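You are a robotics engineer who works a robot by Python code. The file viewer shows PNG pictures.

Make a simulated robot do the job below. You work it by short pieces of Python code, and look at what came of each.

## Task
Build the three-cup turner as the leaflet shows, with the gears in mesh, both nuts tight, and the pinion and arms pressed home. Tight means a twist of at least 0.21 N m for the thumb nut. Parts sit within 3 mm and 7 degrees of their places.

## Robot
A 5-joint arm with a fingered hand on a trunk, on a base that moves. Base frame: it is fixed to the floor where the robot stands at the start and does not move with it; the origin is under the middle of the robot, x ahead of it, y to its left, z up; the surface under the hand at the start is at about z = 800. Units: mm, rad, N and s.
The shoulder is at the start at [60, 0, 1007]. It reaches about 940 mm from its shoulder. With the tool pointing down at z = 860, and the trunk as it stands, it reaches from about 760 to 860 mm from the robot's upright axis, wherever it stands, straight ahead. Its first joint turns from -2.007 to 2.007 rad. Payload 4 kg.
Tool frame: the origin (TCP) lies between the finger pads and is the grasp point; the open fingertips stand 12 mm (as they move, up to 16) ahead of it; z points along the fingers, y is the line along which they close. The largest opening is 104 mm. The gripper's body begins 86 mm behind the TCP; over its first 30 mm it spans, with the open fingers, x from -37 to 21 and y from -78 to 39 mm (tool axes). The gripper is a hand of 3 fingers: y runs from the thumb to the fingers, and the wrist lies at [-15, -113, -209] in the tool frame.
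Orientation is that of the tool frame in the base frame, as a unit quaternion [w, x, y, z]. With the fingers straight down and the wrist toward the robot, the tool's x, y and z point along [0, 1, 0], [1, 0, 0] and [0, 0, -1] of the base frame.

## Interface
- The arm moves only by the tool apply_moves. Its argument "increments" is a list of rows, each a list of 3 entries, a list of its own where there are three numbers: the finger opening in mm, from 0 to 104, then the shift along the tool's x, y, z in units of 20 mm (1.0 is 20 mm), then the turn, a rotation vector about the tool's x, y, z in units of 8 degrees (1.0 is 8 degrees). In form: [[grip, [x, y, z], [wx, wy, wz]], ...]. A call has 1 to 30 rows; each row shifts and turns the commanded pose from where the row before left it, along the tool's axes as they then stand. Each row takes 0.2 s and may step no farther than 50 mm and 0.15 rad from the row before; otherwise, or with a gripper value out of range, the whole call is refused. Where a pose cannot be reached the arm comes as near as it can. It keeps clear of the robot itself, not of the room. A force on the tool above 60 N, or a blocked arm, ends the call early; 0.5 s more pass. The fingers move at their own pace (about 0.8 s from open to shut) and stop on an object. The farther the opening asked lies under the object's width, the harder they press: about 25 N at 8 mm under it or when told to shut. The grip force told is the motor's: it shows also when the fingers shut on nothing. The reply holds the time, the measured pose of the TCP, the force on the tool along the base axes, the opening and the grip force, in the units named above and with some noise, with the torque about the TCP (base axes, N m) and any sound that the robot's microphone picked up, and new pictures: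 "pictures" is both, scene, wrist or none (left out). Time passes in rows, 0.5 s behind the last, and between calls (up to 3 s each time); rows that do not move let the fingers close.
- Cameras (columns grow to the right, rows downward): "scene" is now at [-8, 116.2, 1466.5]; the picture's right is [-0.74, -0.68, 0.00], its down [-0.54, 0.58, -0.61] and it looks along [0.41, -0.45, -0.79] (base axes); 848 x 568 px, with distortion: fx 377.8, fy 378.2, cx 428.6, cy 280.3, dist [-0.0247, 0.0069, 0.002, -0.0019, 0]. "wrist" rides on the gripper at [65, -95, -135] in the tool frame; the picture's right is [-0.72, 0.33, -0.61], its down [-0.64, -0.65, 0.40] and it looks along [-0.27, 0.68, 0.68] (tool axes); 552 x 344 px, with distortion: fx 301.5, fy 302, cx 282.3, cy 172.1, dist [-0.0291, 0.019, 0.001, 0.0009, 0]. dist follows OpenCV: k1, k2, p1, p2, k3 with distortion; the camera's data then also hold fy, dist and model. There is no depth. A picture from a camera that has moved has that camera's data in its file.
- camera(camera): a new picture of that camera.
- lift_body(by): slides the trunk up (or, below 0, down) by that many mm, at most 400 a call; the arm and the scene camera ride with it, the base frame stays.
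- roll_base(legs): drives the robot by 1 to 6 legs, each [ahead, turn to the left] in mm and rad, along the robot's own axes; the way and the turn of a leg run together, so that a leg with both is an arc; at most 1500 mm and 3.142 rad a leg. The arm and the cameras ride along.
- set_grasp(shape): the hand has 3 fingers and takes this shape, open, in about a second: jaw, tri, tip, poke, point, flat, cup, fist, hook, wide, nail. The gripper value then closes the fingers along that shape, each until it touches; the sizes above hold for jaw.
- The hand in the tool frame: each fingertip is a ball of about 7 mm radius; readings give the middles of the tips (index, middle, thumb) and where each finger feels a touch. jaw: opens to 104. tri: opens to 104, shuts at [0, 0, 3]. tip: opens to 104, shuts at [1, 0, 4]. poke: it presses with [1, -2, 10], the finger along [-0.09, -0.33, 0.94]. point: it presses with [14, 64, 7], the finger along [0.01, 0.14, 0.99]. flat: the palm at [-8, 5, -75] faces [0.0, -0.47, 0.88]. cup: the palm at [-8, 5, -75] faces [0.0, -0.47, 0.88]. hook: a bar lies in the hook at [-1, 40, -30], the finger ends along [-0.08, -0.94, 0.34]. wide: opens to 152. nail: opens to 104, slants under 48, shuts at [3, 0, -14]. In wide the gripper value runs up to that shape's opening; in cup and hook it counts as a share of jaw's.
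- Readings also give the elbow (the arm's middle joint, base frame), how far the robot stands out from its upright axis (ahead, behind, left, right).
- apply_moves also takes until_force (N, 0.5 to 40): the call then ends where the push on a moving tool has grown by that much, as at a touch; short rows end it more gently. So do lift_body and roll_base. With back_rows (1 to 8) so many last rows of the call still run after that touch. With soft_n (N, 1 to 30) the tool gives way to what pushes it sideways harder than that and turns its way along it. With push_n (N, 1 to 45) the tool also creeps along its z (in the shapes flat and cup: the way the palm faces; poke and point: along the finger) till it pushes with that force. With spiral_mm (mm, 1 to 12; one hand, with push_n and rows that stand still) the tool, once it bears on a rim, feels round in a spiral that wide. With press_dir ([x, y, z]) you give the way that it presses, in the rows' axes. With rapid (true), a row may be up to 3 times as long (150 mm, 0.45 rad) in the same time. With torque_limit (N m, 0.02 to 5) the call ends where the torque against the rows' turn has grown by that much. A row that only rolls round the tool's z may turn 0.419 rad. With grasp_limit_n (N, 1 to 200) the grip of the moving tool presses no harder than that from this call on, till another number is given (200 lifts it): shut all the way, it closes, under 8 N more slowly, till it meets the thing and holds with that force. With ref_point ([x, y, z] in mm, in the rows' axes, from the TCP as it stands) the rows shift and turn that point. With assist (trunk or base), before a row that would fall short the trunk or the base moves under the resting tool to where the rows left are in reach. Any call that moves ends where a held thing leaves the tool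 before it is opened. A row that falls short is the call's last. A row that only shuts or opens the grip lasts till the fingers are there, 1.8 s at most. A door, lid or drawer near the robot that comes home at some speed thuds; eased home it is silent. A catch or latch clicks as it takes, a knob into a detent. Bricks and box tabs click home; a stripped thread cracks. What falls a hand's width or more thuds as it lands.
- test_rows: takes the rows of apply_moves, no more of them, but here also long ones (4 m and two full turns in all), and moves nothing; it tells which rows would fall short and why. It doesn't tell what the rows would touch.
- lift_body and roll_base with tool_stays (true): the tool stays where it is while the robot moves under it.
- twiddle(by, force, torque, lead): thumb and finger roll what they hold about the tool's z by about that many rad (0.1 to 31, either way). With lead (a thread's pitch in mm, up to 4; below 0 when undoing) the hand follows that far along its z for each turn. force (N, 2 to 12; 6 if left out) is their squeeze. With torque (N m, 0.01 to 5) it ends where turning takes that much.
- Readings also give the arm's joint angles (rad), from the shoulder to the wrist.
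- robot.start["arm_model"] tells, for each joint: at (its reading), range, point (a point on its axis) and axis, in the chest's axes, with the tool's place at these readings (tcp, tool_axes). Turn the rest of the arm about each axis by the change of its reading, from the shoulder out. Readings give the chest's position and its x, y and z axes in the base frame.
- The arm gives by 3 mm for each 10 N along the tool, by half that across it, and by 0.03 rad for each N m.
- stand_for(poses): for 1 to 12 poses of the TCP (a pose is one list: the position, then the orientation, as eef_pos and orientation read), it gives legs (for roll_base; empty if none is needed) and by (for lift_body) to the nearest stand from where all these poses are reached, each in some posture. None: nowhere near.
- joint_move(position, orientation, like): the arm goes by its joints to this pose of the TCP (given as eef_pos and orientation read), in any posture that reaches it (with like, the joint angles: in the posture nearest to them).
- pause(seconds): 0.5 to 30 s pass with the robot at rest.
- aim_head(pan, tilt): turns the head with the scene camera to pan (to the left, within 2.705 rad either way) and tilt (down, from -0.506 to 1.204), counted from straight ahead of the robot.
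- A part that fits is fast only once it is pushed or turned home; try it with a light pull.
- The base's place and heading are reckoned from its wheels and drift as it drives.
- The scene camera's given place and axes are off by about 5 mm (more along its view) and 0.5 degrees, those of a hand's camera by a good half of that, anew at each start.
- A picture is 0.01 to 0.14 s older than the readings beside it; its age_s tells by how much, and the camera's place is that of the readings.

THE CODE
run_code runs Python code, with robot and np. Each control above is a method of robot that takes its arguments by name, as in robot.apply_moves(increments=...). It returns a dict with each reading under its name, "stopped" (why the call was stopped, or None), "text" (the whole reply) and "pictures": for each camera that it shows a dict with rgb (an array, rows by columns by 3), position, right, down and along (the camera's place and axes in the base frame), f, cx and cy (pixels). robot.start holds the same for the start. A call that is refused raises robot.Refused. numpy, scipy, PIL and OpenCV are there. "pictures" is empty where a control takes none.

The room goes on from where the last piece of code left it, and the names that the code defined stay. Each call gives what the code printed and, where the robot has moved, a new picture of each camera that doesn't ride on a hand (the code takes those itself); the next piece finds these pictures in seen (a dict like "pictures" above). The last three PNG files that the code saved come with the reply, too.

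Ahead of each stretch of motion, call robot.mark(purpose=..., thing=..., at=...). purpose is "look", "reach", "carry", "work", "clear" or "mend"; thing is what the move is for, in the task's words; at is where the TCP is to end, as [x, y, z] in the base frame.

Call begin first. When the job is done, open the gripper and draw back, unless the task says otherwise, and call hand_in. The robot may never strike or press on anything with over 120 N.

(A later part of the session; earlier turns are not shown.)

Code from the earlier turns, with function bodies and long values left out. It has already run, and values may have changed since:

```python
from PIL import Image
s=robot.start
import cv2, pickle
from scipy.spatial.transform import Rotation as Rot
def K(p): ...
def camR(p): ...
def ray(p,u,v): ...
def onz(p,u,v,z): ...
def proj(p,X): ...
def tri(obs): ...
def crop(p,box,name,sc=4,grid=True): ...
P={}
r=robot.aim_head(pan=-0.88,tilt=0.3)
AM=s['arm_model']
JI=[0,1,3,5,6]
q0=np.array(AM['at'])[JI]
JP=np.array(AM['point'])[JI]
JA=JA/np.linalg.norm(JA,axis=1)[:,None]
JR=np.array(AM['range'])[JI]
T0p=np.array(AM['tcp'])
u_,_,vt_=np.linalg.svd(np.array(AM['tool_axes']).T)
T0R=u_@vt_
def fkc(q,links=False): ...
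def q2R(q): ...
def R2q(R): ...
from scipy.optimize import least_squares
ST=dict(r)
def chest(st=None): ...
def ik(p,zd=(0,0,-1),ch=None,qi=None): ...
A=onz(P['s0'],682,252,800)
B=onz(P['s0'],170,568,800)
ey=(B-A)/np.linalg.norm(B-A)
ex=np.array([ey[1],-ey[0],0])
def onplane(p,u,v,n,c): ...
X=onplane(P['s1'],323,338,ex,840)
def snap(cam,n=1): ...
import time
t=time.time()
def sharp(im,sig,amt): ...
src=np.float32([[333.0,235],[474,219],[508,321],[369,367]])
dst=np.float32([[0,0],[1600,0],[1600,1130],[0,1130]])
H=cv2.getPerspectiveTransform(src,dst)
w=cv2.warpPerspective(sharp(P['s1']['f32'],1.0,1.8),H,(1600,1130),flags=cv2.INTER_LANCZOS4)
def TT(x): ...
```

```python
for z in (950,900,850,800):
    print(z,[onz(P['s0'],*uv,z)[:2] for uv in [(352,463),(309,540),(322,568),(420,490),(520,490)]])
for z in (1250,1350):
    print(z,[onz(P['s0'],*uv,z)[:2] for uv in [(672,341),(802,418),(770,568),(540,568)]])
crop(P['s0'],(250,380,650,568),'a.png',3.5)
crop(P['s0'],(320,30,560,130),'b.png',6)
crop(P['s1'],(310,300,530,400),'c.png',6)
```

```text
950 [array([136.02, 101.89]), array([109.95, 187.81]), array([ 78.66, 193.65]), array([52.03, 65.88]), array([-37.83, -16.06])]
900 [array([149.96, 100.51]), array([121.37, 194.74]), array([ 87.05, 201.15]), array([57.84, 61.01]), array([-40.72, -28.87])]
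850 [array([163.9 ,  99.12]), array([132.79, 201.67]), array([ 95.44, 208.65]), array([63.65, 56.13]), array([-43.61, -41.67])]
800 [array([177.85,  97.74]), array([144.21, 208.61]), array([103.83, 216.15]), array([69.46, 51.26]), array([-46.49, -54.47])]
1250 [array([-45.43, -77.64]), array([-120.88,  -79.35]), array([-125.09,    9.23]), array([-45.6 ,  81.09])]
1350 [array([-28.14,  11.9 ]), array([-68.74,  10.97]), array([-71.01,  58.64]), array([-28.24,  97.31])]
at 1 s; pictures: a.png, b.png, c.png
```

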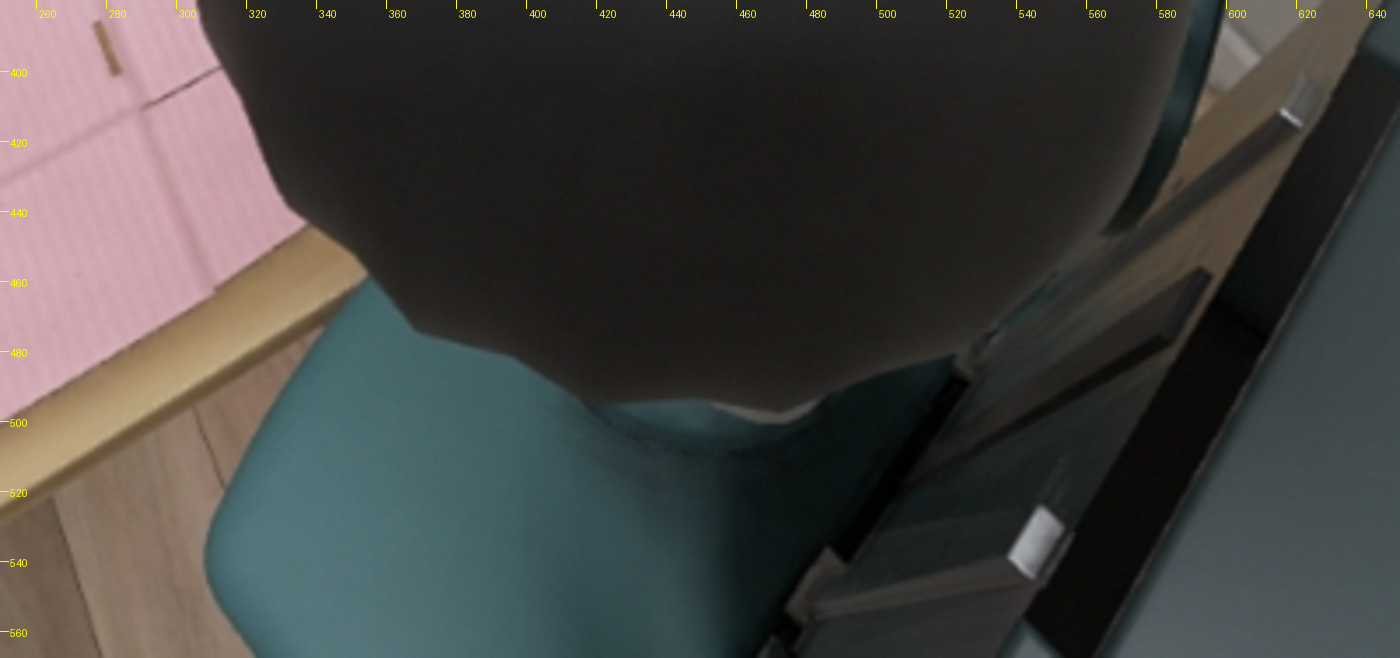

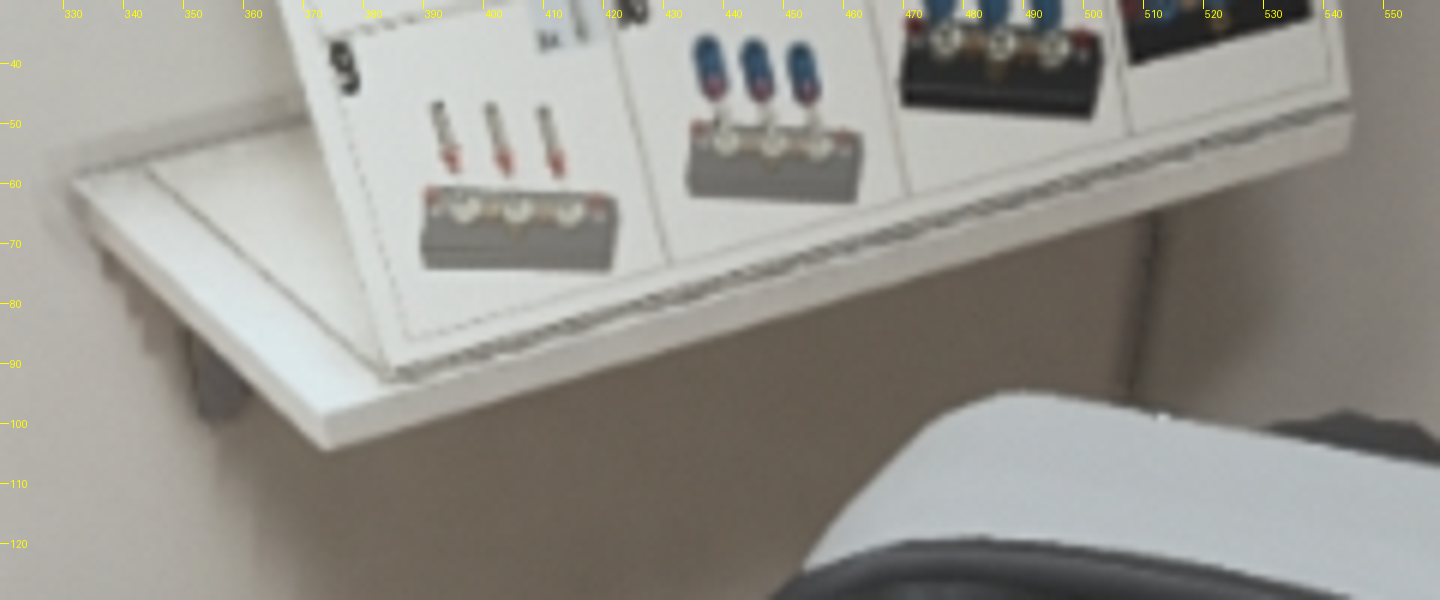

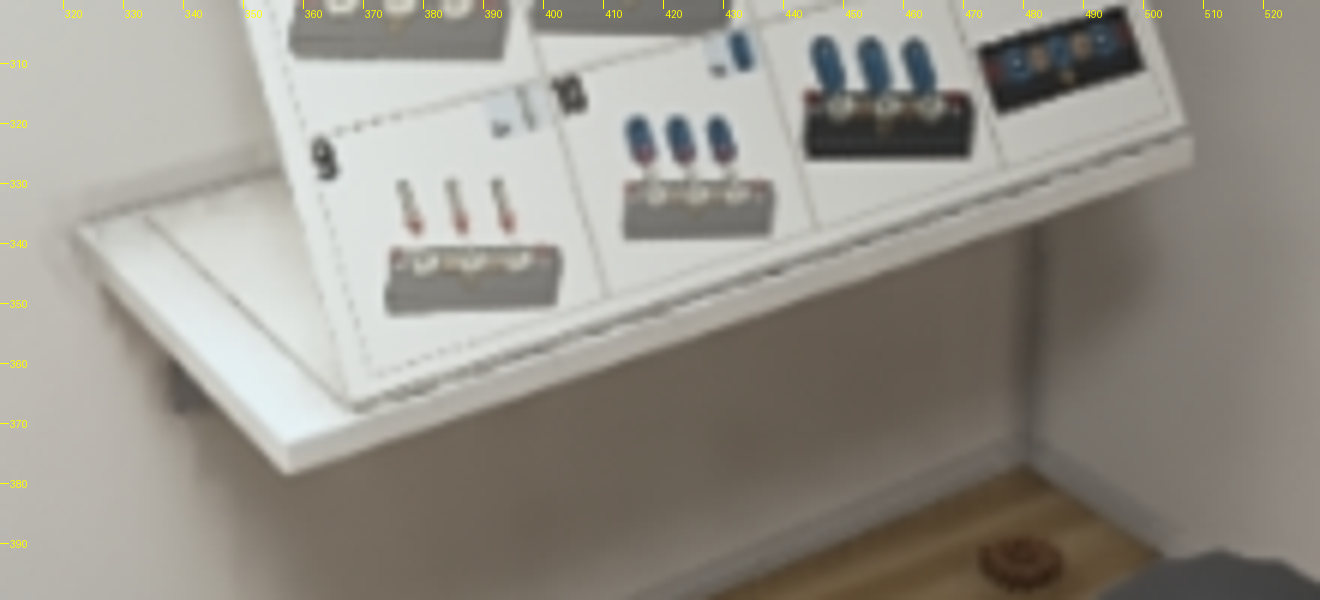

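```python
def TB(X,Y,Z): return X*ex+Y*ey+np.array([0,0,Z])
def leaf(x):
    X,Y,Z,W,Hh,t=x
    return np.array([TB(X+Hh*np.sin(t),Y,Z+Hh*np.cos(t)),TB(X+Hh*np.sin(t),Y-W,Z+Hh*np.cos(t)),TB(X,Y-W,Z),TB(X,Y,Z)])
o=least_squares(lambda x:np.r_[(proj(P['s1'],leaf(x))-np.array([[333,235],[474,219],[507.5,320.5],[369,367]])).ravel(),(proj(P['s0'],leaf(x))[2:]-[[544.5,46],[385,92]]).ravel(),(x[2]-1100)*.3],[645,-211,1100,420,297,.4])
print(o.x,o.fun);LF=leaf(o.x)
CW=np.array([65,-95,-135.]);
Rt0=q2R(s['orientation']);w0=s['pictures']['wrist']
RW=Rt0.T@camR(w0);CW=Rt0.T@(w0['position']-np.array(s['eef_pos']));print(CW,RW.T)
def wcam(p,R):
    c=dict(w0);c['position']=p+R@CW;M=R@RW;c['right'],c['down'],c['along']=M.T;return c
# mask of hand in the wrist picture
mask=np.zeros((344,552),np.uint8)
cv2.fillPoly(mask,[np.array([[280,160],[300,140],[360,110],[385,98],[552,130],[552,344],[205,344],[225,290],[280,250],[295,215]])],1)
dt=cv2.distanceTransform(1-mask,cv2.DIST_L2,3)
def stand(X,Y,hd,by):
    a=np.radians(hd)+np.arctan2(ex[1],ex[0]);Rc=Rot.from_rotvec([0,0,a]).as_matrix()
    return TB(X,Y,1007.6+by)-Rc@[60,0,0],Rc
G=np.array([LF[0]+(LF[1]-LF[0])*a+(LF[3]-LF[0])*b for a in np.linspace(.03,.97,7) for b in np.linspace(.1,.95,5)])
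nL=np.cross(LF[3]-LF[0],LF[1]-LF[0]);nL/=np.linalg.norm(nL);print(nL)
rng=np.random.default_rng(0);res=[]
c,Rc=stand(80,-85,-45,0)
def score(q):
    a,R=fkc(q);p=c+Rc@a;R=Rc@R;cam=wcam(p,R)
    if p@ex>540: return -1,p,R
    D=G-cam['position'];zc=D@cam['along']
    if zc.min()<50:return -1,p,R
    uv=proj(cam,G);ins=(uv[:,0]>3)&(uv[:,0]<548)&(uv[:,1]>3)&(uv[:,1]<340)
    ii=np.clip(uv.astype(int),0,[551,343]);ins&=dt[ii[:,1],ii[:,0]]>4
    dd=np.linalg.norm(D,axis=1);px=301*np.sqrt(np.abs(D@nL)/zc**3)
    return np.mean(ins*np.minimum(px,1.2))*ins.mean()**2,p,R
for i in range(12000):
    q=rng.uniform([-.6,-.3,.5,-1.5,-1.6],[.5,1.,2.5,1.5,1.6]);res.append((score(q)[0],q))
res.sort(key=lambda x:-x[0])
for sc,q in res[:8]:
    for k in range(500):
        qn=np.clip(q+rng.normal(size=5)*.03,JR[:,0]+.05,JR[:,1]-.05);sn=score(qn)[0]
        if sn>sc:sc,q=sn,qn
    _,p,R=score(q);print(round(sc,2),q,TT(p),TT(R[:,2]),proj(wcam(p,R),LF).round().tolist())
```

```text
[ 650.63 -212.93 1101.78  428.48  305.9     0.54] [-0.02 -0.4   0.04  0.5   0.27 -0.15 -0.53 -2.06  0.3   1.99 -0.03  0.39  0.53]
[  65.51  -93.41 -135.22] [[-0.72  0.33 -0.61]
 [-0.64 -0.65  0.4 ]
 [-0.27  0.68  0.68]]
[-0.83  0.23  0.51]
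0.72 [-0.31 -0.08  1.17  0.95 -0.98] [ 516.66 -332.57 1413.38] [ 0.27 -0.7  -0.66] [[289.0, 2.0], [279.0, 257.0], [102.0, 298.0], [-18.0, -10.0]]
0.72 [-0.39 -0.01  0.96  1.07 -1.15] [ 534.77 -300.66 1454.78] [ 0.36 -0.74 -0.57] [[275.0, 57.0], [230.0, 298.0], [31.0, 312.0], [-14.0, -5.0]]
0.66 [-0.2   0.04  0.83  1.54  1.49] [ 488.05 -308.98 1432.99] [ 0.74  0.23 -0.63] [[-45.0, 300.0], [129.0, -6.0], [272.0, 104.0], [215.0, 326.0]]
0.69 [-0.17 -0.01  0.97  1.3   0.26] [ 476.49 -334.13 1405.81] [ 0.29 -0.01 -0.96] [[-16.0, -38.0], [307.0, 68.0], [274.0, 217.0], [-4.0, 262.0]]
0.69 [-0.44  0.03  0.88  1.19 -1.44] [ 537.3  -284.   1456.52] [ 0.41 -0.78 -0.47] [[307.0, 106.0], [195.0, 327.0], [-0.0, 279.0], [82.0, -9.0]]
0.58 [-0.2  -0.14  1.26  1.12  0.86] [ 493.53 -314.54 1382.12] [ 0.57  0.17 -0.8 ] [[-93.0, 116.0], [253.0, 19.0], [307.0, 173.0], [110.0, 349.0]]
0.71 [-0.31  0.03  0.92  1.12 -1.  ] [ 521.19 -334.62 1440.7 ] [ 0.25 -0.7  -0.67] [[278.0, 4.0], [271.0, 259.0], [93.0, 291.0], [-21.0, -11.0]]
0.74 [-0.39 -0.04  1.04  1.   -1.15] [ 537.02 -303.57 1446.51] [ 0.36 -0.75 -0.56] [[278.0, 55.0], [229.0, 297.0], [26.0, 312.0], [-18.0, -14.0]]
at 1 s; pictures: none, as the robot has not moved
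```

```python
def mkrows(p0,R0,poses,grips):
    rows=[];p=np.array(p0,float);R=R0
    if np.isscalar(grips): grips=[grips]*len(poses)
    for (p1,R1),g in zip(poses,grips):
        sh=R.T@(np.array(p1)-p)/20; w=Rot.from_matrix(R.T@R1).as_rotvec()/np.radians(8)
        rows.append([float(g),[float(x) for x in sh],[float(x) for x in w]]);p=np.array(p1,float);R=R1
    return rows
def cur(): return np.array(ST['eef_pos'],float),q2R(ST['orientation'])
p,R=cur()
a=np.radians(-60);u=np.array([np.cos(a),np.sin(a),0])
for by,z,rr in [(400,860,229),(400,900,229),(350,860,229),(300,860,268),(350,900,268),(300,900,320),(130,805,792),(100,805,800),(0,805,810)]:
    ps=[]
    for r_,z_ in [(480,950),(480,z-by),(rr,z-by)]:
        t_=np.array([60,0,z_])+u*r_;q,R1,e=ik(t_);ps.append((t_,R1))
    o=robot.test_rows(increments=mkrows(p,R,ps,50));print(by,z,rr,round(e,1),q,o['text'])
```

```text
400 860 229 0.0 [ 1.11  1.64  2.28 -1.42 -0.  ] every row is in reach
fingertips at the last pose, as now bent (base frame): [[206.0, -247.0, 457.0], [191.0, -256.0, 456.0], [149.0, -145.0, 459.0]]
400 900 229 0.0 [ 1.11  1.53  2.41 -1.44 -0.  ] every row is in reach
fingertips at the last pose, as now bent (base frame): [[206.0, -247.0, 497.0], [191.0, -256.0, 496.0], [149.0, -145.0, 499.0]]
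350 860 229 0.0 [ 1.11  1.5   2.44 -1.44 -0.  ] every row is in reach
fingertips at the last pose, as now bent (base frame): [[206.0, -247.0, 507.0], [191.0, -256.0, 506.0], [149.0, -145.0, 509.0]]
300 860 268 0.0 [ 1.1   1.26  2.52 -1.28 -0.  ] every row is in reach
fingertips at the last pose, as now bent (base frame): [[226.0, -281.0, 557.0], [211.0, -289.0, 556.0], [168.0, -179.0, 559.0]]
350 900 268 0.0 [ 1.1   1.29  2.49 -1.29 -0.  ] every row is in reach
fingertips at the last pose, as now bent (base frame): [[226.0, -281.0, 547.0], [211.0, -289.0, 546.0], [168.0, -179.0, 549.0]]
300 900 320 0.0 [ 1.1   1.03  2.51 -1.05 -0.  ] every row is in reach
fingertips at the last pose, as now bent (base frame): [[252.0, -326.0, 597.0], [237.0, -334.0, 596.0], [193.0, -224.0, 598.0]]
130 805 792 0.0 [ 1.07  1.48  0.53  0.48 -0.  ] every row is in reach
fingertips at the last pose, as now bent (base frame): [[489.0, -734.0, 672.0], [475.0, -743.0, 671.0], [427.0, -634.0, 673.0]]
100 805 800 0.0 [ 1.07  1.47  0.47  0.56 -0.  ] every row is in reach
fingertips at the last pose, as now bent (base frame): [[493.0, -741.0, 702.0], [479.0, -750.0, 701.0], [431.0, -641.0, 703.0]]
0 805 810 0.0 [ 1.07  1.37  0.37  0.76 -0.  ] every row is in reach
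fingertips at the last pose, as now bent (base frame): [[498.0, -749.0, 802.0], [484.0, -759.0, 801.0], [436.0, -650.0, 803.0]]
at 1 s; pictures: scene
```

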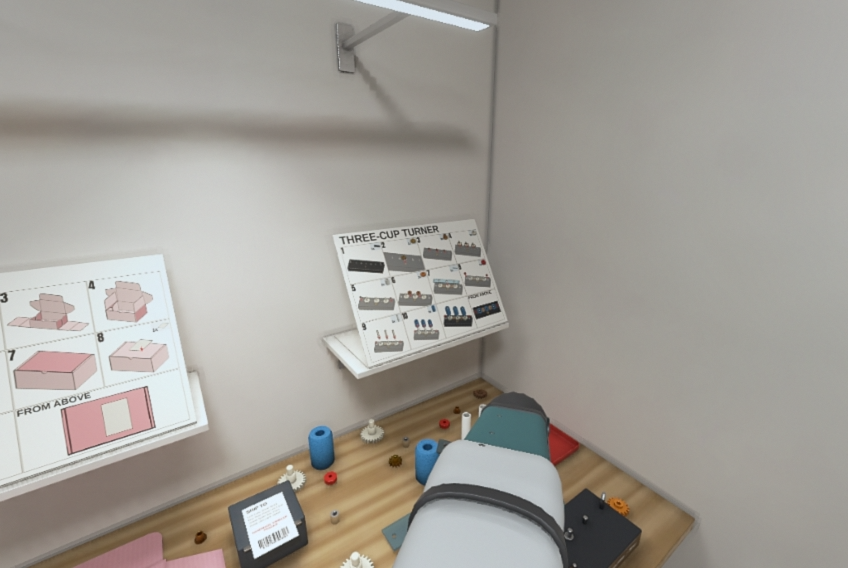

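```python
LOG=[]
def upd(r,show=True):
    global ST
    ST=dict(r);LOG.append({k:v for k,v in r.items() if k!='pictures'})
    if show:
        ls=r['text'].split('\n');skip=('elbow','stands out','chest axes','head pan','trunk travel','orientation','shape','robot x','chest pos')
        print(' | '.join(l for l in ls if not l.startswith(skip)))
    return r
robot.mark(purpose='reach',thing='pinion',at=[558,-446,830])
upd(robot.lift_body(by=130))
r=upd(robot.roll_base(legs=[[66,float(np.radians(-76))]]));print(r['text'])
r=upd(robot.aim_head(pan=0.35,tilt=0.85))
P['s2']=snap('scene',8);print({a:b for a,b in P['s2'].items() if a not in('rgb','f32')})
```

```text
clock: 3.5 | eef_pos: [218.2, -349.9, 1147.6] | contact_force: [0.2, 0.3, 0.5] | ft_torque: [-0.01, 0.01, -0.01] | opening: 103.6 | gripper_force: 0.1 | fingertips: [[5.9, 58.1, 2.7], [-11.2, 58.5, 3.2], [0.2, -58.8, 1.4]] | joint angles: [1.187, -0.307, 0.0, 2.309, 0.0, 0.496, 0.01]
clock: 7.2 | eef_pos: [-234.2, -337.0, 1148.9] | contact_force: [0.1, 0.5, 0.1] | ft_torque: [0.01, 0.01, 0.05] | opening: 103.6 | gripper_force: 0.0 | fingertips: [[5.9, 58.1, 2.7], [-11.2, 58.5, 3.2], [0.2, -58.8, 1.4]] | joint angles: [1.187, -0.307, 0.0, 2.307, 0.0, 0.494, 0.01]
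clock: 7.2
eef_pos: [-234.2, -337.0, 1148.9]
orientation: [0.001, 0.892, -0.452, 0.004]
contact_force: [0.1, 0.5, 0.1]
ft_torque: [0.01, 0.01, 0.05]
opening: 103.6
gripper_force: 0.0
shape: jaw
fingertips: [[5.9, 58.1, 2.7], [-11.2, 58.5, 3.2], [0.2, -58.8, 1.4]]
joint angles: [1.187, -0.307, 0.0, 2.307, 0.0, 0.494, 0.01]
elbow: [118.3, -55.0, 1472.8]
trunk travel left (down, up): [-650.0, 340.0]
robot x, y, heading: [48.6, -36.2, -1.314]
stands out: [286.0, 286.0, 326.0, 429.0]
chest position: [48.9, -35.3, 1136.9]
chest axes: [[0.2549, -0.967, 0.0005], [0.967, 0.2549, 0.0], [-0.0001, 0.0005, 1.0]]
head pan, tilt: [-0.881, 0.3]
clock: 9.0 | eef_pos: [-234.4, -337.1, 1149.5] | contact_force: [0.1, 0.4, 0.2] | ft_torque: [-0.05, -0.04, 0.02] | opening: 103.6 | gripper_force: 0.1 | fingertips: [[5.9, 58.1, 2.7], [-11.2, 58.5, 3.2], [0.2, -58.8, 1.4]] | joint angles: [1.187, -0.307, 0.0, 2.307, 0.0, 0.494, 0.01]
{'position': array([ 247.1,    0. , 1602.1]), 'right': array([-0.82, -0.57,  0.  ]), 'down': array([-0.43,  0.62, -0.66]), 'along': array([ 0.38, -0.54, -0.75]), 'f': 377.8, 'cx': 428.6, 'cy': 280.3, 'fy': 378.2, 'dist': array([-0.02,  0.01,  0.  , -0.  ,  0.  ]), 'model': 'radial', 'age_s': 0.048}
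at 9 s; pictures: scene
```

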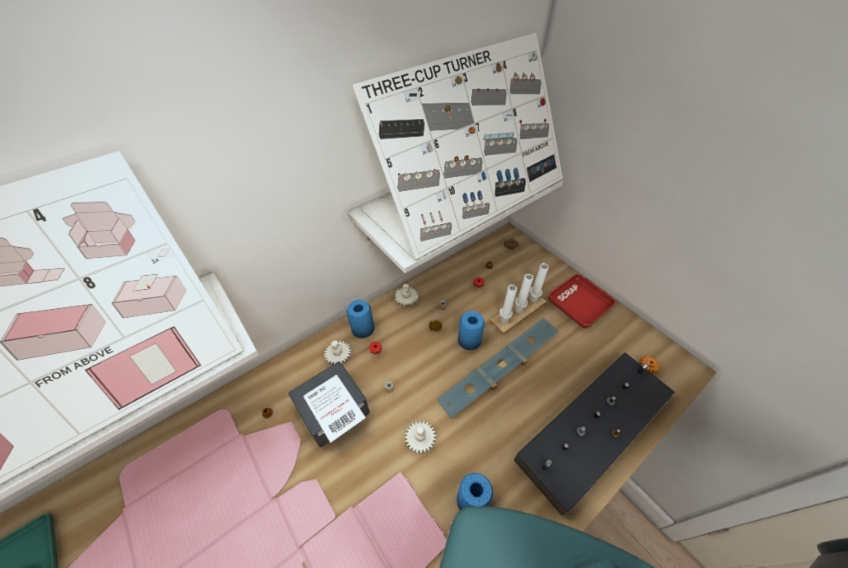

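```python
crop(P['s2'],(240,220,500,470),'a.png',5.5)
crop(P['s2'],(420,300,730,568),'b.png',5)
src=np.float32([[353.5,83],[536,33],[563,178],[417,259]]);dst=np.float32([[0,0],[1600,0],[1600,1130],[0,1130]])
H=cv2.getPerspectiveTransform(src,dst)
w=cv2.warpPerspective(sharp(P['s2']['f32'],1.0,1.2),H,(1600,1130),flags=cv2.INTER_LANCZOS4)
Image.fromarray(np.clip(w,0,255).astype(np.uint8)).save('c.png')
c,Rc=chest();print(TT(c),TT(c+Rc@[60,0,0]))
for z in (950,1000,1050,1100,1200):
    print(z,[(Rc.T@(onz(P['s2'],*uv,z)-c))[:2] for uv in [(443,560),(450,525),(465,509),(500,508),(560,522),(650,560)]],'| s0',[onz(P['s0'],*uv,z-130)[:2] for uv in [(352,463),(325,500),(309,540),(322,568)]])
print(TT(onz(P['s2'],475,489,890)))
```

```text
[  56.87  -21.   1136.9 ] [  87.44  -72.63 1136.9 ]
950 [array([ 73.75, 199.66]), array([116.98, 203.55]), array([144.31, 188.71]), array([163.57, 139.29]), array([175.9 ,  51.13]), array([172.26, -75.15])] | s0 [array([172.27,  98.29]), array([162.73, 159.23]), array([139.64, 205.83]), array([100.48, 213.15])]
1000 [array([ 69.33, 199.74]), array([109.25, 203.32]), array([134.48, 189.63]), array([152.26, 144.  ]), array([163.65,  62.59]), array([160.29, -54.01])] | s0 [array([158.33,  99.68]), array([149.52, 155.9 ]), array([128.22, 198.9 ]), array([ 92.09, 205.65])]
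1050 [array([ 64.91, 199.81]), array([101.51, 203.1 ]), array([124.65, 190.54]), array([140.96, 148.7 ]), array([151.4 ,  74.06]), array([148.32, -32.86])] | s0 [array([144.38, 101.06]), array([136.32, 152.58]), array([116.81, 191.97]), array([ 83.7 , 198.15])]
1100 [array([ 60.49, 199.89]), array([ 93.78, 202.88]), array([114.82, 191.46]), array([129.65, 153.41]), array([139.15,  85.52]), array([136.34, -11.71])] | s0 [array([130.44, 102.45]), array([123.12, 149.25]), array([105.39, 185.04]), array([ 75.31, 190.65])]
1200 [array([ 51.65, 200.04]), array([ 78.31, 202.43]), array([ 95.16, 193.29]), array([107.04, 162.81]), array([114.64, 108.45]), array([112.4 ,  30.58])] | s0 [array([102.56, 105.22]), array([ 96.71, 142.59]), array([ 82.55, 171.17]), array([ 58.53, 175.66])]
[308.92 -93.06 890.  ]
at 9 s; pictures: a.png, b.png, c.png
```

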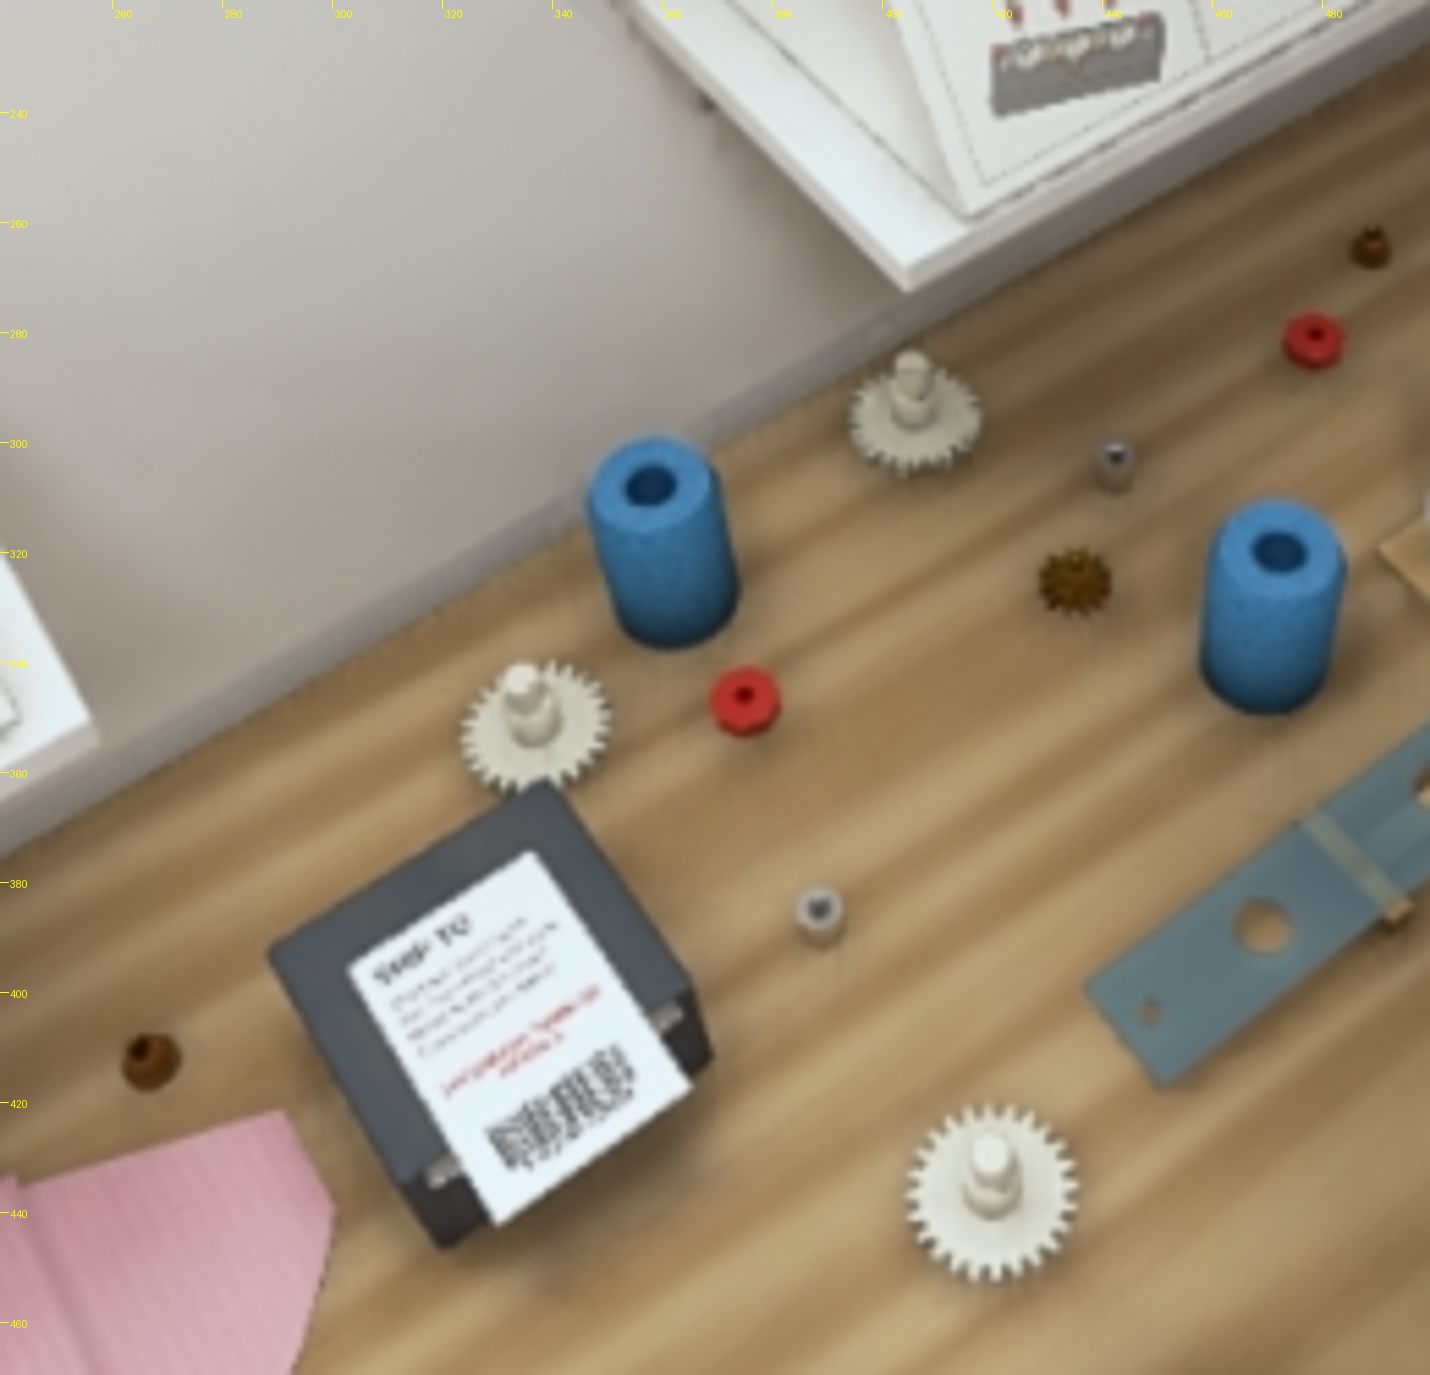

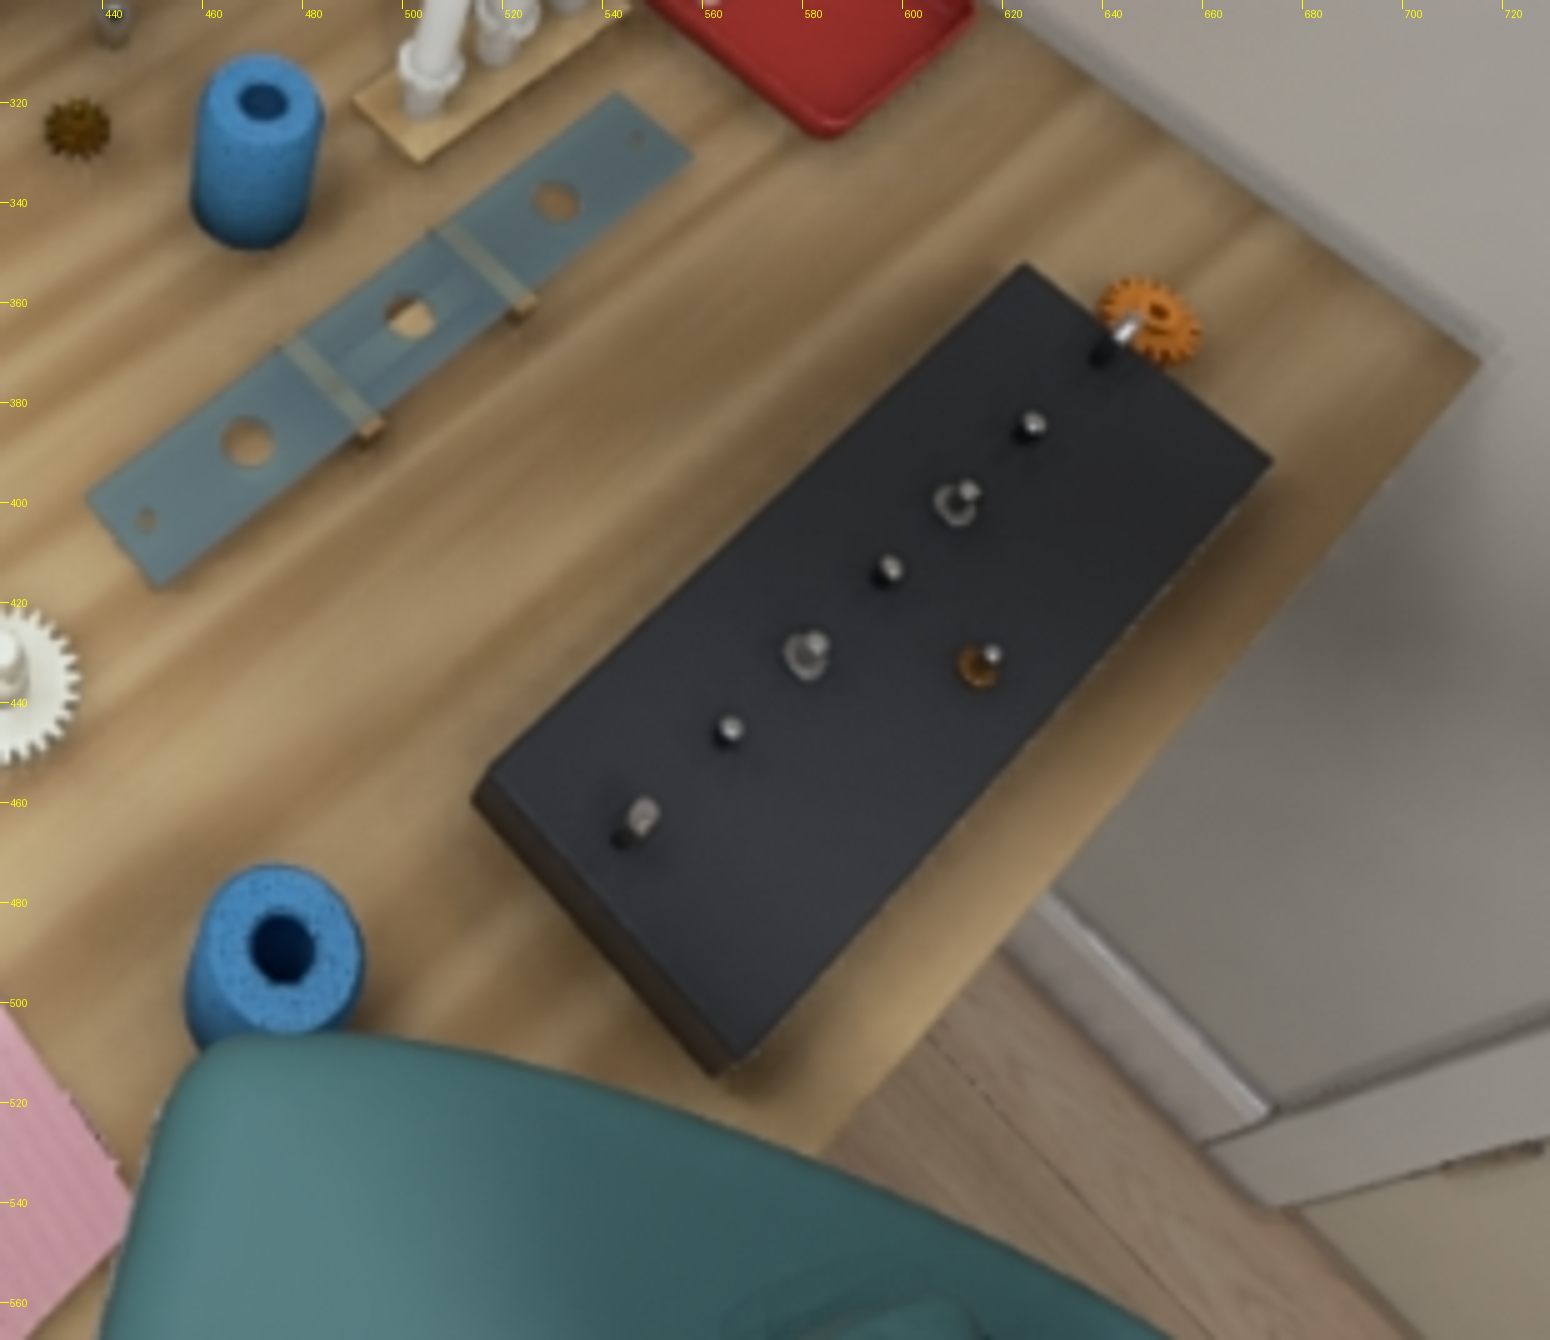

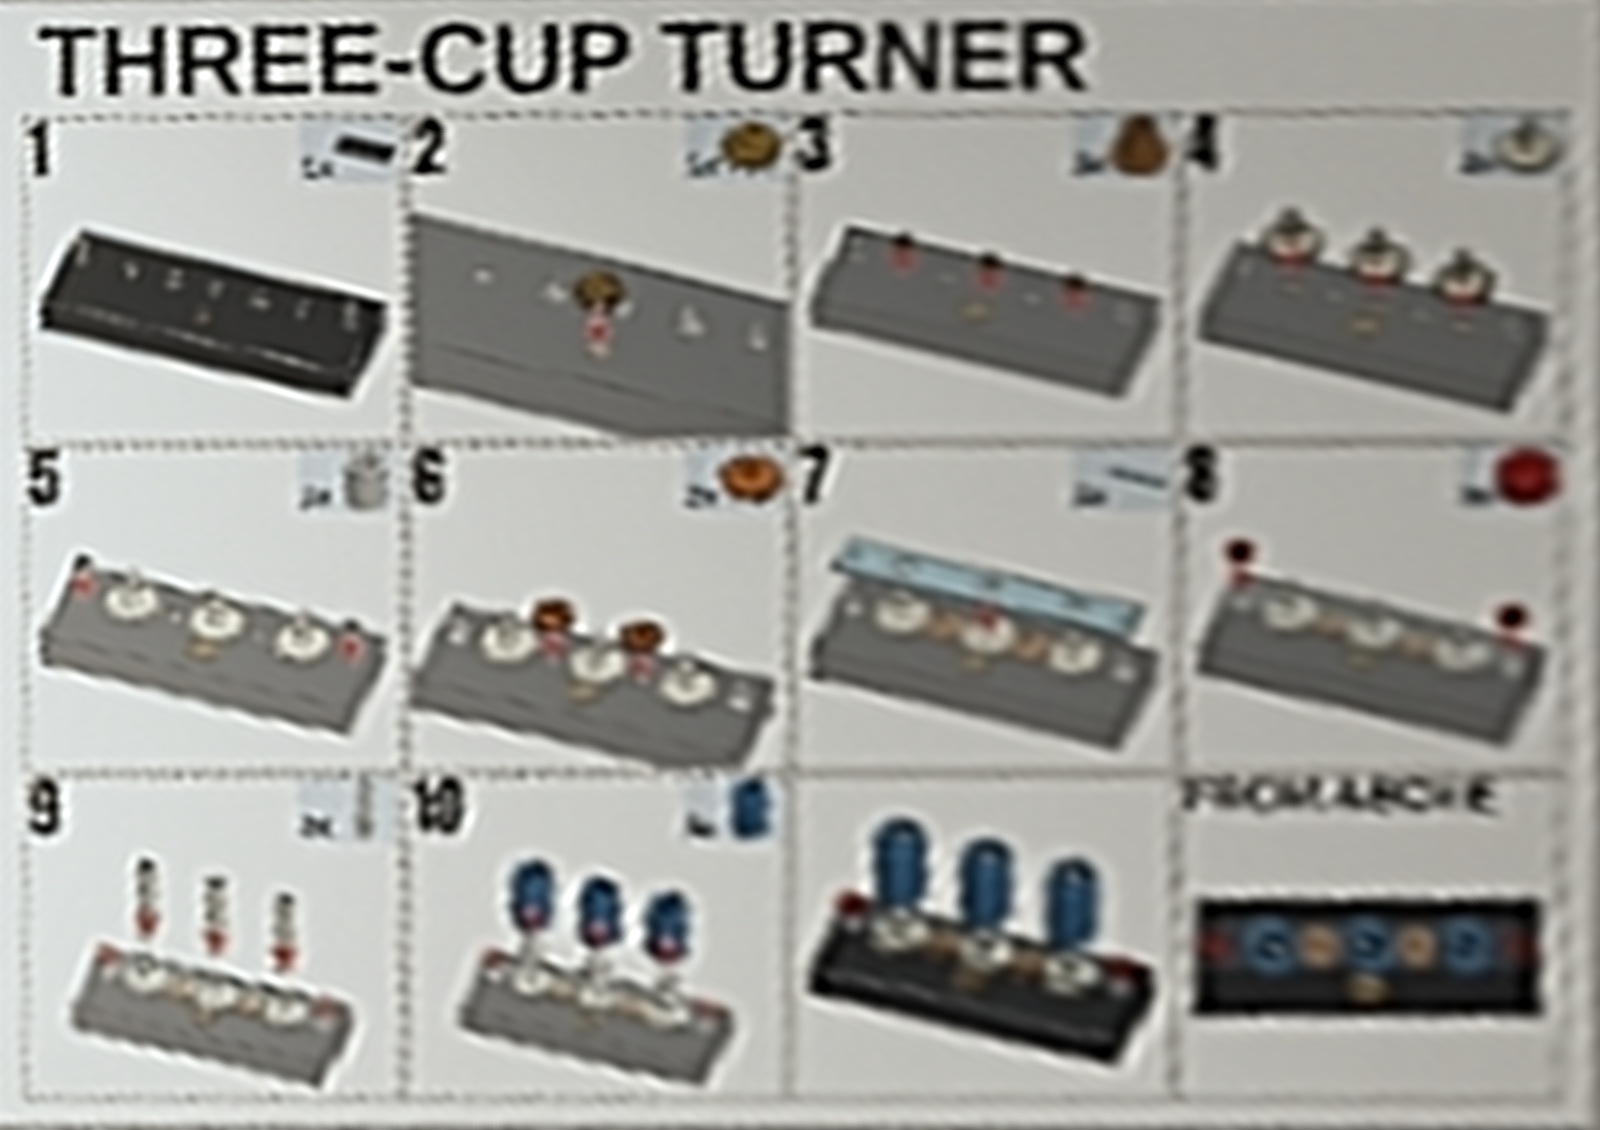

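```python
pts={'baseFR':[('s1',585.5,488),('s2',624.5,352),('s0',592,223)],'baseNR':[('s1',641,530),('s2',674,391.5)],'baseFL':[('w0',70,313),('s2',517.5,452.5)],
'shelfFL':[('s1',357.5,373.5),('s2',404.5,267),('s0',373.5,98.5)],'shelfFLb':[('s1',357.5,378),('s2',404.5,272),('s0',374,104)],'shelfBL':[('s1',322.5,337.5),('s2',348.5,213),('s0',331.5,60)],
'corner':[('s1',694,519),('s2',715.5,372),('w0',395,272)],'plateFR':[('w0',255,119.5),('s2',543,318)],'plateFL':[('s1',381.5,530),('s2',436.7,399)],
'pin':[('w0',77.5,16),('s2',435,323)],'foam1':[('w0',143.5,35.5),('s2',472,320),('s1',427,446.5)],'arm1':[('w0',242.5,30),('s2',511.5,286.5),('s1',466,414.5)],'g1top':[('s1',371,420.5),('s2',405,285.5)],'axL':[('w0',187,324),('s2',565.5,445)],
'bushR':[('w0',223.5,18.5),('s2',489.5,262)],'nutR':[('w0',196,24.5),('s2',478.7,280)]}
for n,o in pts.items():
    X,e=tri([(P[k],u,v) for k,u,v in o]);print(n,TT(X),np.round(e,1).tolist())
post_px={'sL':(544,467),'aL':(564,446.5),'iL':(581,431),'aM':(596,415),'iR':(611,400.5),'aR':(625,386),'sR':(639.5,371),'m':(615,433)}
POST={n:onz(P['s2'],*uv,843) for n,uv in post_px.items()}
for n in POST: print(n,TT(POST[n]))
def shoulder():
    c,Rc=chest();return c+Rc@[60,0,0]
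def cyl(az,r,z):
    sh=TT(shoulder());return TB(sh[0]+r*np.cos(np.radians(az)),sh[1]+r*np.sin(np.radians(az)),z)
def vis(p,pts_):
    q,R,e=ik(p);cam=wcam(p,R);out={}
    for n,X in pts_.items():
        uv=proj(cam,X)[0]
        if 3<uv[0]<548 and 3<uv[1]<340 and dt[int(uv[1]),int(uv[0])]>3: out[n]=uv.round().tolist()
    return round(e,1),out
for w in [(-75,400,1020),(-68,400,1000),(-60,400,990),(-52,410,980),(-45,420,970),(-38,440,960)]: print(w,vis(cyl(*w),POST))
```

```text
baseFR [ 297.7  -536.    872.22] [[1.9, -0.9], [-2.5, 1.5], [0.6, -0.8]]
baseNR [ 179.82 -531.69  876.58] [[1.5, -1.4], [-1.7, 1.0]]
baseFL [ 307.04 -195.2   882.62] [[2.3, 4.3], [-1.6, -1.2]]
shelfFL [ 624.21 -181.05 1110.04] [[2.4, -2.3], [-5.3, 3.7], [2.7, -0.6]]
shelfFLb [ 621.93 -179.35 1100.67] [[2.4, -2.1], [-5.0, 3.5], [2.5, -0.6]]
shelfBL [ 804.5  -173.71 1121.59] [[2.8, -1.8], [-6.3, 4.1], [3.2, -1.3]]
corner [ 147.11 -723.56  798.63] [[2.9, 0.8], [-6.3, -3.6], [2.1, 4.6]]
plateFR [ 490.61 -498.94  828.93] [[5.1, 2.1], [-3.6, 0.5]]
plateFL [ 493.84 -157.37  826.65] [[3.1, -2.0], [-2.6, 1.9]]
pin [ 636.36 -274.17  841.98] [[5.4, -1.8], [-1.4, 2.3]]
foam1 [ 558.19 -310.4   906.02] [[4.0, -2.0], [-3.3, 2.8], [2.3, -0.9]]
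arm1 [ 552.06 -419.17  948.18] [[5.3, -0.6], [-4.5, 2.2], [2.1, -0.3]]
g1top [ 760.94 -272.13  869.56] [[3.4, -2.2], [-3.3, 2.5]]
axL [ 259.4  -288.98  841.8 ] [[5.1, 0.4], [-2.5, 0.6]]
bushR [ 709.45 -527.42  830.88] [[6.4, 0.9], [-3.7, 2.0]]
nutR [ 678.44 -457.47  831.06] [[6.2, 0.2], [-3.1, 2.1]]
sL [ 257.97 -229.39  843.  ]
aL [ 257.15 -288.56  843.  ]
iL [ 254.03 -339.01  843.  ]
aM [ 253.93 -390.01  843.  ]
iR [ 251.87 -441.16  843.  ]
aR [ 251.05 -493.5   843.  ]
sR [ 250.07 -550.87  843.  ]
m [ 208.08 -388.29  843.  ]
(-75, 400, 1020) (np.float64(0.0), {'aM': [48.0, 289.0], 'iR': [107.0, 248.0], 'aR': [153.0, 214.0], 'sR': [191.0, 186.0], 'm': [86.0, 332.0]})
(-68, 400, 1000) (np.float64(0.0), {'aM': [108.0, 305.0], 'iR': [163.0, 267.0], 'aR': [205.0, 237.0], 'sR': [241.0, 211.0]})
(-60, 400, 990) (np.float64(0.0), {'aM': [166.0, 331.0], 'iR': [215.0, 298.0]})
(-52, 410, 980) (np.float64(0.0), {})
(-45, 420, 970) (np.float64(0.0), {})
(-38, 440, 960) (np.float64(0.0), {})
at 9 s; pictures: none, as the robot has not moved
```

```python
def Rtool(p,zd=(0,0,-1)):
    q,R,e=ik(p,zd)
    if e>1.5: raise ValueError(f'out of reach {TT(np.array(p))} err {e:.1f}')
    return R
from scipy.interpolate import PchipInterpolator
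def plan(wps,v=45,zd=None,zd0=None,ease=True,p0=None,amax=0.12):
    """smooth path through waypoints (in cylinder coords round the shoulder); returns poses"""
    pc,Rc_=cur()
    if p0 is None:p0=pc
    sh=shoulder();W=np.array([p0]+[np.array(w,float) for w in wps]);d=W-sh
    C=np.c_[np.unwrap(np.arctan2(d[:,1],d[:,0])),np.hypot(d[:,0],d[:,1]),W[:,2]]
    rm=(C[1:,1]+C[:-1,1])/2;dC=np.diff(C,axis=0);L=np.r_[0,np.cumsum(np.sqrt((dC[:,0]*rm)**2+dC[:,1]**2+dC[:,2]**2)+1e-6)]
    f=PchipInterpolator(L,C);tt=np.linspace(0,L[-1],600);c=f(tt)
    X=np.c_[sh[0]+c[:,1]*np.cos(c[:,0]),sh[1]+c[:,1]*np.sin(c[:,0]),c[:,2]]
    z1=np.array((0,0,-1.) if zd is None else zd,float);z0=ZD[0] if zd0 is None else zd0
    ang=np.arccos(np.clip(z0@z1,-1,1))
    ds=np.maximum(np.linalg.norm(np.diff(X,axis=0),axis=1)/v,np.hypot(np.diff(c[:,0]),ang/599)/amax);S=np.r_[0,np.cumsum(ds)]
    n=max(1,int(np.ceil(S[-1])))
    if ease and n>=2:
        wts=np.r_[.5,np.ones(n-1),.55,.25] if n>2 else np.r_[.8,.9,.4]
    else: wts=np.ones(n)
    ss=np.cumsum(wts)/wts.sum()*S[-1];out=[]
    for s_ in ss:
        p=np.array([np.interp(s_,S,X[:,k]) for k in range(3)]);a=s_/S[-1] if S[-1]>0 else 1
        out.append((p,Rtool(p,z0*(1-a)+z1*a)))
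    return out
ZD=[np.array([0,0,-1.])];CMD=[None];GR=[104.]
def go(wps,g=None,v=45,zd=None,pics='none',show=True,ease=True,gsched=None,extra=0,dry=False,**kw):
    poses=plan(wps,v,zd,ease=ease)
    g=GR[0] if g is None else g
    n=len(poses);gs=[g]*n if gsched is None else [gsched(i,n,poses[i][0]) for i in range(n)]
    poses=poses+[poses[-1]]*extra;gs=gs+[gs[-1]]*extra
    p,R=cur();rows=mkrows(p,R,poses,gs)
    if dry:
        print(len(rows),[TT(a).round().tolist() for a,b in poses]);print(robot.test_rows(increments=rows[:30])['text']);return
    r=robot.apply_moves(increments=rows,pictures=pics,**kw);upd(r,show);GR[0]=gs[-1];ZD[0]=np.array((0,0,-1.) if zd is None else zd,float)
    p,R=cur()
    if show: print('  at',TT(p),'err',TT(p-poses[-1][0]),'rot err',np.degrees(Rot.from_matrix(poses[-1][1].T@R).as_rotvec()),'stopped',r['stopped'])
    return r
def wsnap(name,n=4):
    p=snap('wrist',n);p['tcp'],p['Rt']=cur();p['tips']=np.array(ST['fingertips']);p['stand']=STAND[0];p['cam']='wrist';P[name]=p;return p
def ssnap(name,n=4):
    p=snap('scene',n);p['tcp'],p['Rt']=cur();p['tips']=np.array(ST['fingertips']);p['stand']=STAND[0];p['cam']='scene';P[name]=p;return p
STAND=[1]
for k,st in (('s0',0),('s1',0),('w0',0),('s2',1)): P[k]['stand']=st;P[k]['cam']='scene' if k[0]=='s' else 'wrist'
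PIN=onz(P['s2'],435,325,808);print(TT(PIN))
robot.mark(purpose='reach',thing='pinion',at=[float(x) for x in PIN])
upd(robot.set_grasp(shape='tri'))
go([cyl(-68,400,1010)],g=56)
wsnap('w1');crop(P['w1'],(0,0,552,344),'a.png',2.6)
```

```text
[ 652.59 -292.71  808.  ]
clock: 9.9 | eef_pos: [-234.4, -337.1, 1149.5] | contact_force: [0.5, -0.3, 0.9] | ft_torque: [0.04, -0.01, -0.02] | opening: 101.9 | gripper_force: 0.0 | fingertips: [[8.3, 57.6, 3.1], [-9.0, 58.6, 4.6], [0.2, -58.8, 1.4]] | joint angles: [1.187, -0.307, 0.0, 2.307, 0.0, 0.494, 0.01]
clock: 12.8 | eef_pos: [108.4, -490.2, 1008.3] | contact_force: [0.3, 0.3, 0.3] | ft_torque: [0.0, -0.02, -0.02] | opening: 55.5 | gripper_force: 0.1 | fingertips: [[8.8, 34.8, 4.2], [-9.2, 34.2, 3.0], [0.1, -35.3, 3.0]] | joint angles: [0.183, 0.005, 0.0, 2.484, 0.0, 0.003, 0.003] | joints allow a turn about the tool's z of: [0.0, 0.0]
  at [ 237.88 -442.11 1008.3 ] err [ 0.6   1.39 -1.7 ] rot err [-0.12  0.11 -0.1 ] stopped None
at 13 s; pictures: scene, a.png
```

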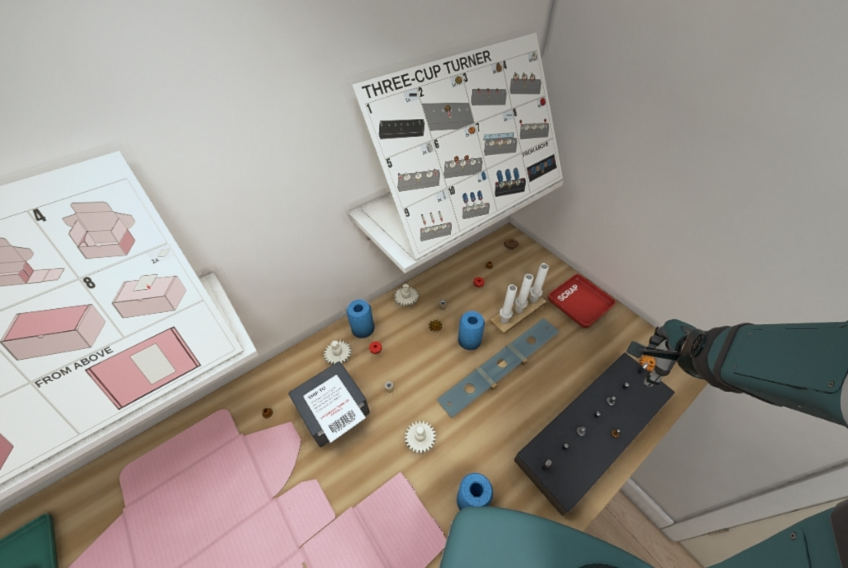

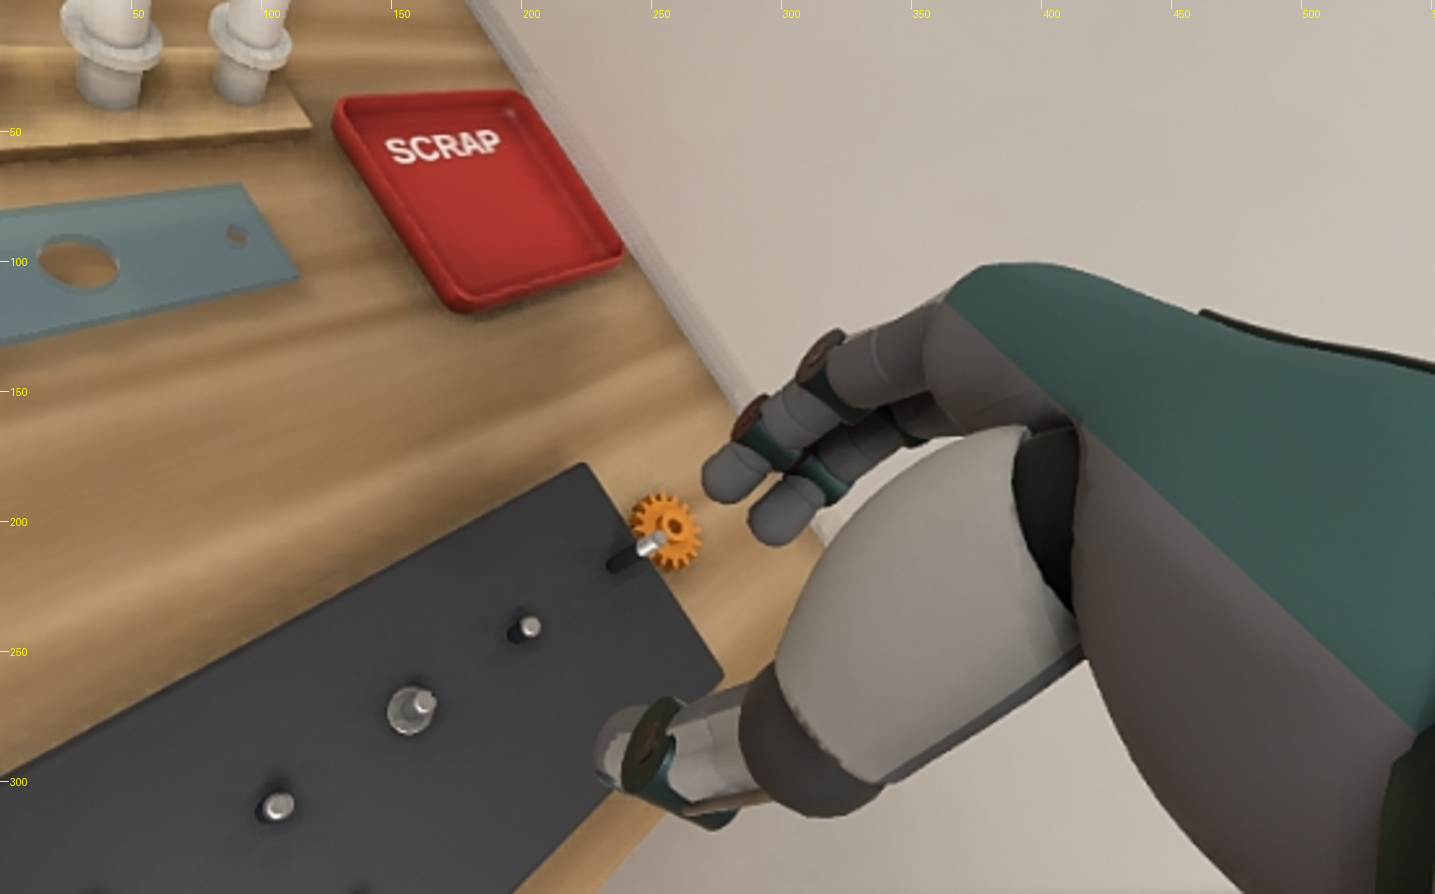

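```python
ssnap('s3',3)
print('foam',TT(onz(P['s2'],472,320,890)))
go([TB(420,-330,990),TB(590,-262,945)])
wsnap('w2');ssnap('s4',3);crop(P['w2'],(0,0,552,344),'a.png',2.6)
crop(P['s4'],(380,220,660,440),'b.png',5)
```

```text
foam [ 566.46 -330.34  890.  ]
clock: 15.6 | eef_pos: [495.2, -413.2, 943.9] | contact_force: [0.4, -0.4, 1.1] | ft_torque: [0.01, 0.04, -0.01] | opening: 55.5 | gripper_force: 0.0 | fingertips: [[8.8, 34.8, 4.2], [-9.2, 34.2, 3.0], [0.1, -35.3, 3.0]] | joint angles: [-0.646, 0.478, 0.0, 2.047, 0.0, -0.024, 0.003] | joints allow a turn about the tool's z of: [0.0, 0.0]
  at [ 589.06 -262.62  943.9 ] err [-0.94 -0.62 -1.1 ] rot err [0.36 0.05 0.24] stopped None
at 16 s; pictures: scene, a.png, b.png
```

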